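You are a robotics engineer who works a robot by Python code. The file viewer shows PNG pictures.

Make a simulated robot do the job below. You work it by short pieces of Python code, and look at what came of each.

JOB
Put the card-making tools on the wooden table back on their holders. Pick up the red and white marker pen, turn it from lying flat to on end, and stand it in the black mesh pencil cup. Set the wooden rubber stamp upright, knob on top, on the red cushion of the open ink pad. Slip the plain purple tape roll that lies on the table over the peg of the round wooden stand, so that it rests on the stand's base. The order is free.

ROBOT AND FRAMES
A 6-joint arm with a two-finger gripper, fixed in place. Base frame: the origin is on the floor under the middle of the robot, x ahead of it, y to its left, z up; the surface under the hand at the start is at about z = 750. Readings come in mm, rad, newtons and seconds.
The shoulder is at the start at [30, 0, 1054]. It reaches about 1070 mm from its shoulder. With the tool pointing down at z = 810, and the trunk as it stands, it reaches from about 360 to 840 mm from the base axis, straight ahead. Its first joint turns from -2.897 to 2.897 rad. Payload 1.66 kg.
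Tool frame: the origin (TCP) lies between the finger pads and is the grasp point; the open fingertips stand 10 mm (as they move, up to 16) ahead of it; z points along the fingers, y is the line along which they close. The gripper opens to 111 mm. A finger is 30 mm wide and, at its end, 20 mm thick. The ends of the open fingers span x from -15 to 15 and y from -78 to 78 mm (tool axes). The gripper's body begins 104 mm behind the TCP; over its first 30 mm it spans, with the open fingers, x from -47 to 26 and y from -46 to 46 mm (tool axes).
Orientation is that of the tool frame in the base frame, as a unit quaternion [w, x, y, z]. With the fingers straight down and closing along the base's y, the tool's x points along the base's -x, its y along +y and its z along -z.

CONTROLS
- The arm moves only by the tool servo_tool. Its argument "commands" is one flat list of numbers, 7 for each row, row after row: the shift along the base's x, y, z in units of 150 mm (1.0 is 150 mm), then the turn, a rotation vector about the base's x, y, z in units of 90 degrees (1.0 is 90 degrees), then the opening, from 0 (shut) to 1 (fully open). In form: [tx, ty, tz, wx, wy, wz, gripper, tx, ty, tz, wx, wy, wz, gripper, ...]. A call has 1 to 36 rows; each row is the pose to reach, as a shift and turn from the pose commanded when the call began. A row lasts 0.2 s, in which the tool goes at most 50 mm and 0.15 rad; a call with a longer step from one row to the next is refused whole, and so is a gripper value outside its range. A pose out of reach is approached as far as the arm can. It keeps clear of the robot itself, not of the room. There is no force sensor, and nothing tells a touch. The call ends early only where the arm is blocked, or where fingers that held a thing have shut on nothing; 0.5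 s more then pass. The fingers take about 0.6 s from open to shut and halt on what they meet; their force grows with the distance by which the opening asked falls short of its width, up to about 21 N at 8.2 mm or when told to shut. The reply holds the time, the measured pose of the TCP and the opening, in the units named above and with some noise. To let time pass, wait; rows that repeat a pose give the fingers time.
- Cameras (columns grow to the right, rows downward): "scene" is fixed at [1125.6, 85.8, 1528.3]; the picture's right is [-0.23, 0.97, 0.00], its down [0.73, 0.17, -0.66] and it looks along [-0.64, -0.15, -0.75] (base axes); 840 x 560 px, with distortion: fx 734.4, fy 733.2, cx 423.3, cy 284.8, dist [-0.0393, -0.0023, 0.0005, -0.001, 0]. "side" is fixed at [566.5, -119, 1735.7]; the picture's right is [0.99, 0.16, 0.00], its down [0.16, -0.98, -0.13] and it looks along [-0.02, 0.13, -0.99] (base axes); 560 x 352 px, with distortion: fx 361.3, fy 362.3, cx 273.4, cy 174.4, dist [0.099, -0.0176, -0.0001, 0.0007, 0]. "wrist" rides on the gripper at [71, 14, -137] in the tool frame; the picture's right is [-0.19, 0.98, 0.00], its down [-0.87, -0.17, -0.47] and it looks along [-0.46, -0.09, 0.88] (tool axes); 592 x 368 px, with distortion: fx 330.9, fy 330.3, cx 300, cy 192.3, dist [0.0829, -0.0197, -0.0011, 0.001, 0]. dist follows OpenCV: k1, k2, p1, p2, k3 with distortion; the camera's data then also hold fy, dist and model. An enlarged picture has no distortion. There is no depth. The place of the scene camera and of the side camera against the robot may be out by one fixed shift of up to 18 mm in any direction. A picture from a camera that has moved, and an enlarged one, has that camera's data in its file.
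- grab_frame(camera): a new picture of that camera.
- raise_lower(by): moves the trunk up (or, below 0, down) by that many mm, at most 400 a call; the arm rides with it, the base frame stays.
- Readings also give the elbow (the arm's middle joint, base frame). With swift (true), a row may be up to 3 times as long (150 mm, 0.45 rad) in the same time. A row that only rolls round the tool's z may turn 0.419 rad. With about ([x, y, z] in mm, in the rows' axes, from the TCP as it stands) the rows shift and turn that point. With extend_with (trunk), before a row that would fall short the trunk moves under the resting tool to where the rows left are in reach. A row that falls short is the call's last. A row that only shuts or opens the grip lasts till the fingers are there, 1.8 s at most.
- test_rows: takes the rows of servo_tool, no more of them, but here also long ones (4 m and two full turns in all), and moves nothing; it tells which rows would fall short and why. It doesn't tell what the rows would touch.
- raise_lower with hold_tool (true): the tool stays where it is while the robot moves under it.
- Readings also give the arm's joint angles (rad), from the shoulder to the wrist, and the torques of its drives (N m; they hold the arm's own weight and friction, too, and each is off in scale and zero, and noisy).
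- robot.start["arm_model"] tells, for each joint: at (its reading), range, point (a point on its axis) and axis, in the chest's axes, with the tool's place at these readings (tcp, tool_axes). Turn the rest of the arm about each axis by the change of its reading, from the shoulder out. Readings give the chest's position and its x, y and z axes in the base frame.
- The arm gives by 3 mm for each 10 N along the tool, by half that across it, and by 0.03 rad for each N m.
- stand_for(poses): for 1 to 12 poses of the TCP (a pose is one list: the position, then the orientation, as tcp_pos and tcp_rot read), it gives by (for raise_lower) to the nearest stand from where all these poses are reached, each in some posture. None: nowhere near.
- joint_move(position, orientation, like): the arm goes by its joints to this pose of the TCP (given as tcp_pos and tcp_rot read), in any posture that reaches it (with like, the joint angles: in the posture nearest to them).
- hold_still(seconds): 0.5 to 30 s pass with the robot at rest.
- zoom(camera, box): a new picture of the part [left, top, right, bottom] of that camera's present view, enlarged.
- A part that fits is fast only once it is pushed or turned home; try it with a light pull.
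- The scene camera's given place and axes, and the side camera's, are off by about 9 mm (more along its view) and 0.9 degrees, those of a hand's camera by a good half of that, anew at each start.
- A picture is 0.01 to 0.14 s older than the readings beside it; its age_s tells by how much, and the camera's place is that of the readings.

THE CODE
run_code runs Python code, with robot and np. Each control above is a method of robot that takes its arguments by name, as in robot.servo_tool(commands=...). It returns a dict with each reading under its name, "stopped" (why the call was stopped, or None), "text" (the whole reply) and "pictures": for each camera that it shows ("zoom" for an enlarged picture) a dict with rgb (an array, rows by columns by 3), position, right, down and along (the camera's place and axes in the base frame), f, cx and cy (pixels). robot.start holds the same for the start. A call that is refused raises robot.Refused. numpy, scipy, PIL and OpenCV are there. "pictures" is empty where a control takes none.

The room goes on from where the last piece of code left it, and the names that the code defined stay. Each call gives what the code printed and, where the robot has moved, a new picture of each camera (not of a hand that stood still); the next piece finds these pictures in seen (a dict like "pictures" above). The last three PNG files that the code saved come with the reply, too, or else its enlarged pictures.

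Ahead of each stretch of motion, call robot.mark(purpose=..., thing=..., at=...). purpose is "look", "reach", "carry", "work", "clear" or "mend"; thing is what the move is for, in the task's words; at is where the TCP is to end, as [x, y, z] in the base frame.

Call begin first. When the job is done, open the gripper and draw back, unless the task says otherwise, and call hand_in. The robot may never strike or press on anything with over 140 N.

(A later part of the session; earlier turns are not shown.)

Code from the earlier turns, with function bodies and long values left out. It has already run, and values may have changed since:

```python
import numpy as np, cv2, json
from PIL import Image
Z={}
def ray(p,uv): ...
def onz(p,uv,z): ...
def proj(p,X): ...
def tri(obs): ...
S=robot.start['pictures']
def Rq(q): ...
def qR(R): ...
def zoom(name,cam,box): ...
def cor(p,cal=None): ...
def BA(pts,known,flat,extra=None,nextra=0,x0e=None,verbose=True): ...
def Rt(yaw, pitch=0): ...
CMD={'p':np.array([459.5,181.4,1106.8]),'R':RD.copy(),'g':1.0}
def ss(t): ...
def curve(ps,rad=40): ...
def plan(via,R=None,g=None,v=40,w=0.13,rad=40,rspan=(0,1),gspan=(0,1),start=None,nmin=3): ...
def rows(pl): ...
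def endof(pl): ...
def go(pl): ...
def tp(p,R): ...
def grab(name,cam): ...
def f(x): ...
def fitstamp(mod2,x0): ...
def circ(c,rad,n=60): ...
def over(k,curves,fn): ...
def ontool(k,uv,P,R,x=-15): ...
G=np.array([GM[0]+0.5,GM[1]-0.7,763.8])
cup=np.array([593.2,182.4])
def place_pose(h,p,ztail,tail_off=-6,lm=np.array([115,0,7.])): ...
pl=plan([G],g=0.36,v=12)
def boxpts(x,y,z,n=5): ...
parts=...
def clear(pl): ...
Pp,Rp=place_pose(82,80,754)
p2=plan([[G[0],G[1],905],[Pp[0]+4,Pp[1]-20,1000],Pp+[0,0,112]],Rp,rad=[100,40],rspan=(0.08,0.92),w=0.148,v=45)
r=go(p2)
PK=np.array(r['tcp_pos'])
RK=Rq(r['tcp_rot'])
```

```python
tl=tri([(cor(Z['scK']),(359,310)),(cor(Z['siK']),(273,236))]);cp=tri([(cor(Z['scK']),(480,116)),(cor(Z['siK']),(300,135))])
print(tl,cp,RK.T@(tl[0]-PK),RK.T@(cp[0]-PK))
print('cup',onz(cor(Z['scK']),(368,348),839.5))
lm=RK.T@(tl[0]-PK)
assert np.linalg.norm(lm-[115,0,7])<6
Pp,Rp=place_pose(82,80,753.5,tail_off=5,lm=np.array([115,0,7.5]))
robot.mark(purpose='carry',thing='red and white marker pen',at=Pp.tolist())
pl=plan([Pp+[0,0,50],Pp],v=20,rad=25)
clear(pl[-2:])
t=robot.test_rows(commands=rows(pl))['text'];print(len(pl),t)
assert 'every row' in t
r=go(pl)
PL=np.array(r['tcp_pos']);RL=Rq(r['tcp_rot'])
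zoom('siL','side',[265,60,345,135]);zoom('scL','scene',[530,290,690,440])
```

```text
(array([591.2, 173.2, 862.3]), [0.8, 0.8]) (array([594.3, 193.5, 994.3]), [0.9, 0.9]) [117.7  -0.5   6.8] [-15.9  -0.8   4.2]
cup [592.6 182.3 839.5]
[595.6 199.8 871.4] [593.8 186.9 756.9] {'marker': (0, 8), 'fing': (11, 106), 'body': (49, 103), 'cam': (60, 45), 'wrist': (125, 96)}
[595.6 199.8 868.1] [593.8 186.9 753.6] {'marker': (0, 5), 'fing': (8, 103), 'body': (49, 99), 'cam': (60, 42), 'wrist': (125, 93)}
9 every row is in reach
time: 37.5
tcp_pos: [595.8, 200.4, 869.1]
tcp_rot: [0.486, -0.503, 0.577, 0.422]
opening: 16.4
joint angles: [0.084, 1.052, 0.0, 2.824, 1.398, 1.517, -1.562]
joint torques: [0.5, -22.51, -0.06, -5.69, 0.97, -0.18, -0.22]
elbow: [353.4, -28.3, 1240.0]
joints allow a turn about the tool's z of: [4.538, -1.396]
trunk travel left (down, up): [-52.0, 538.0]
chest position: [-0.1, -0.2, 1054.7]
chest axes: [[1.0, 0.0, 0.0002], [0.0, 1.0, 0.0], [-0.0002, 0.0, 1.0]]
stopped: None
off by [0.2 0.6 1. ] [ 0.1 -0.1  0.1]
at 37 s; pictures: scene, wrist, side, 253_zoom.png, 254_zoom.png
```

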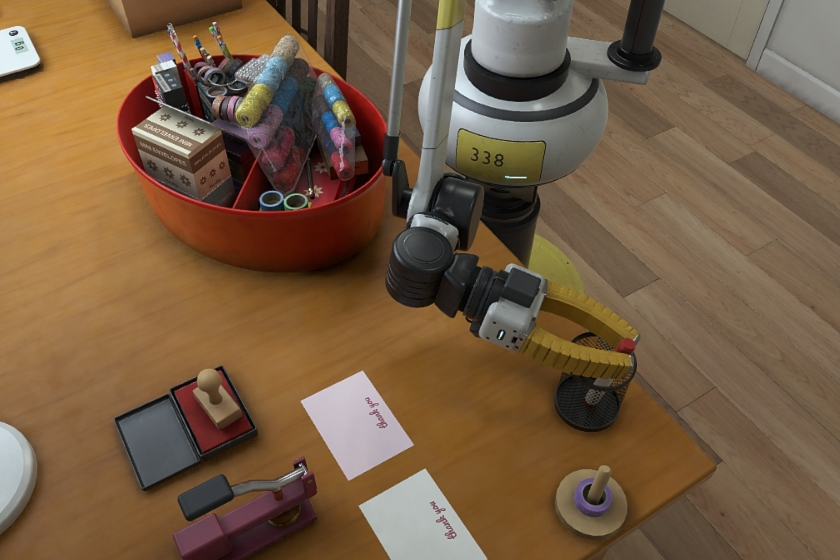

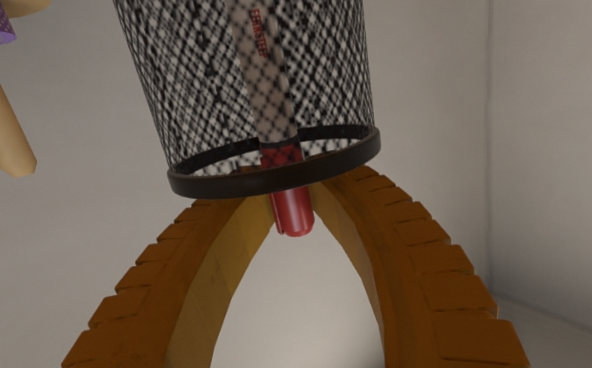

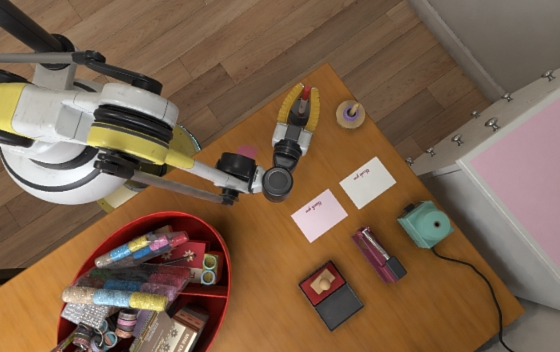

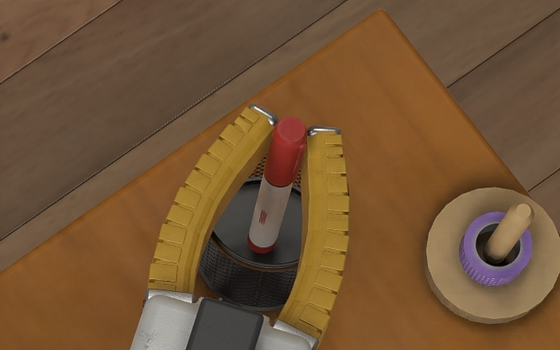

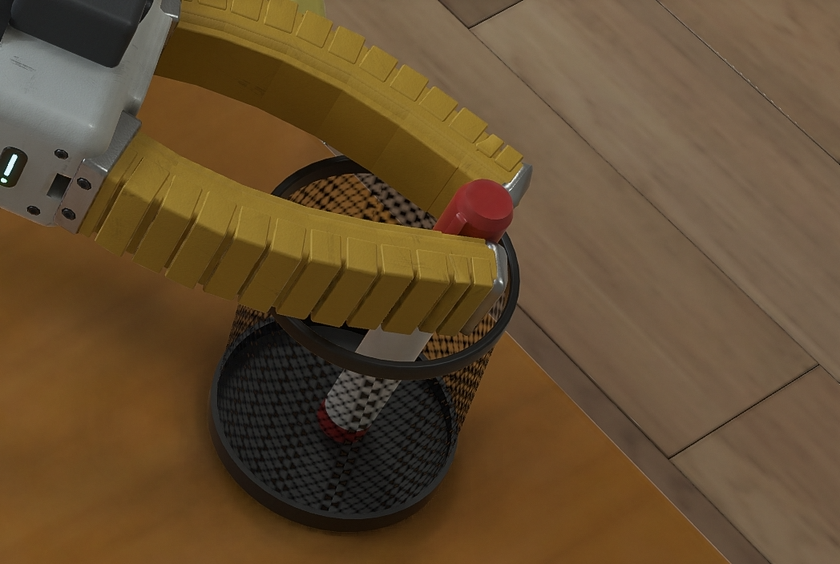

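```python
E=Pp-Rp[:,2]*75+[0,0,100]
robot.mark(purpose='clear',thing='red and white marker pen',at=E.tolist())
p0=[(CMD['p'],CMD['R'],0.55)]
pl=p0+plan([Pp-Rp[:,2]*22+[0,0,40],E],g=1.0,gspan=(0.4,1),v=28,rad=25,start=endof(p0))
t=robot.test_rows(commands=rows(pl))['text'];print(len(pl),t)
assert 'every row' in t
r=go(pl)
zoom('siM','side',[275,70,380,140]);zoom('scM','scene',[520,310,690,550]);zoom('siM2','side',[290,252,370,332])
```

```text
8 every row is in reach
time: 40.1
tcp_pos: [585.7, 127.5, 982.1]
tcp_rot: [0.485, -0.504, 0.577, 0.421]
opening: 110.5
joint angles: [0.22, 0.77, 0.0, 2.613, 1.396, 1.651, -1.588]
joint torques: [-0.03, -21.46, -0.18, -7.52, 2.21, -0.1, -0.17]
elbow: [283.1, -57.7, 1322.4]
joints allow a turn about the tool's z of: [4.538, -1.396]
trunk travel left (down, up): [-52.0, 538.0]
chest position: [-0.1, -0.3, 1054.7]
chest axes: [[1.0, 0.0, 0.0002], [0.0, 1.0, 0.0001], [-0.0002, -0.0001, 1.0]]
stopped: None
off by [0.3 0.8 1. ] [-0.1 -0.2  0.1]
at 40 s; pictures: scene, wrist, side, 258_zoom.png, 259_zoom.png, 260_zoom.png
```

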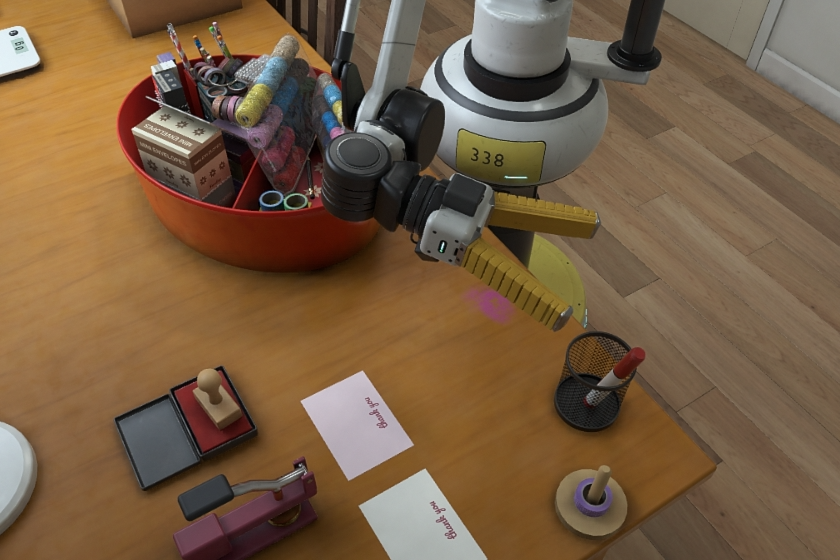

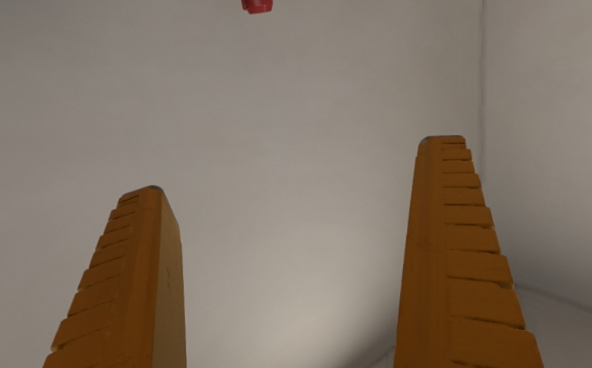

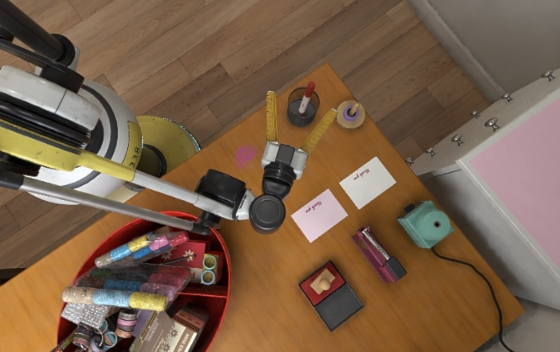

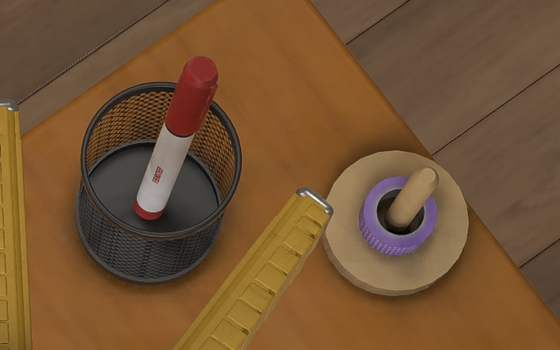

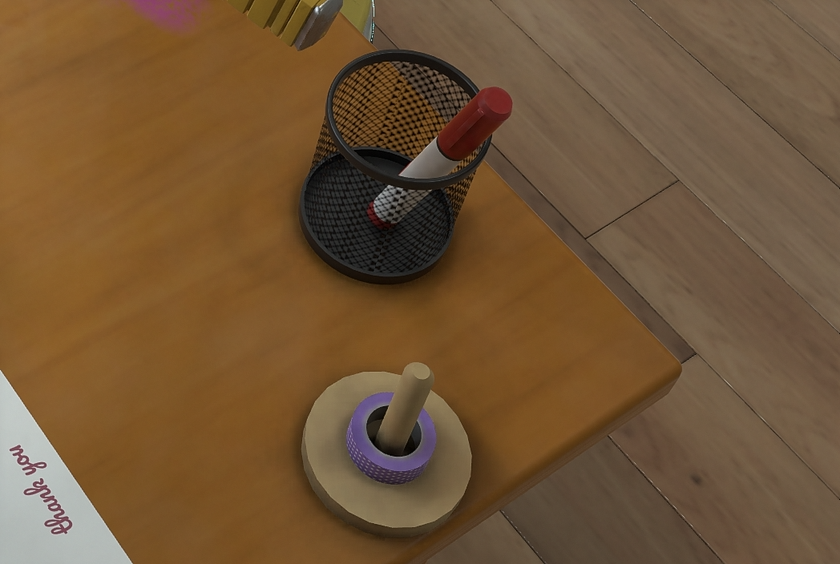

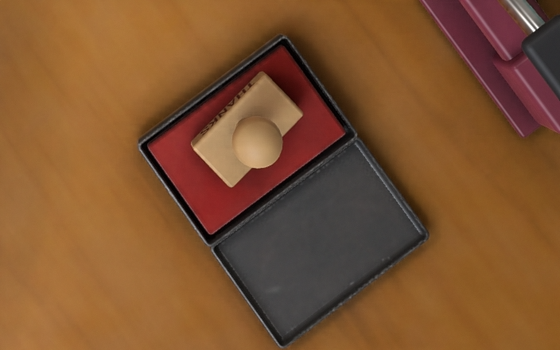

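```python
import time
tl=tri([(cor(Z['scM']),(381,215)),(cor(Z['siM']),(149,206))]);cp=tri([(cor(Z['scM']),(497,100)),(cor(Z['siM']),(202,69))])
v=cp[0]-tl[0];print(tl,cp,'lean',np.degrees(np.arccos(v[2]/np.linalg.norm(v))))
time.sleep(2)
zoom('scN','scene',[520,310,690,550])
a=grab('scEnd','scene')['rgb'];b=S['scene']['rgb']
Image.fromarray(np.clip(np.abs(a.astype(int)-b.astype(int))*3,0,255).astype(np.uint8)).save('diff.png')
Image.fromarray(Z['scN']['rgb']).save('end.png')
```

```text
(array([593.3, 184.8, 750.3]), [0.2, 0.2]) (array([605.1, 216.7, 880.9]), [0.1, 0.1]) lean 14.60174310794766
at 40 s; pictures: diff.png, end.png
```

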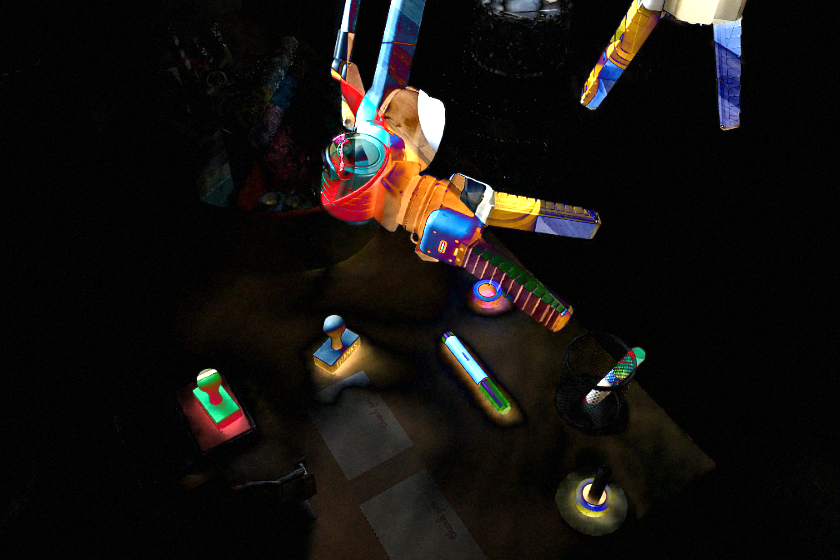

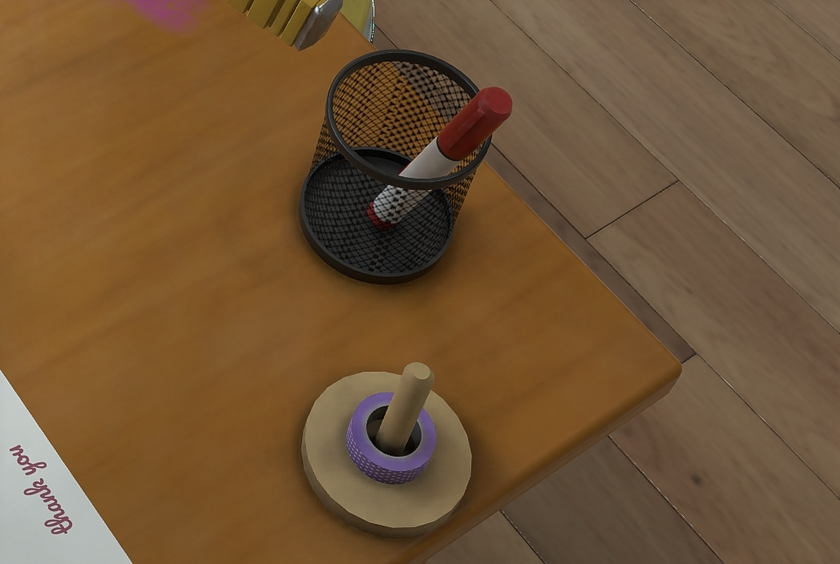

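Request:
hand_in()

```text
Handed in.
```

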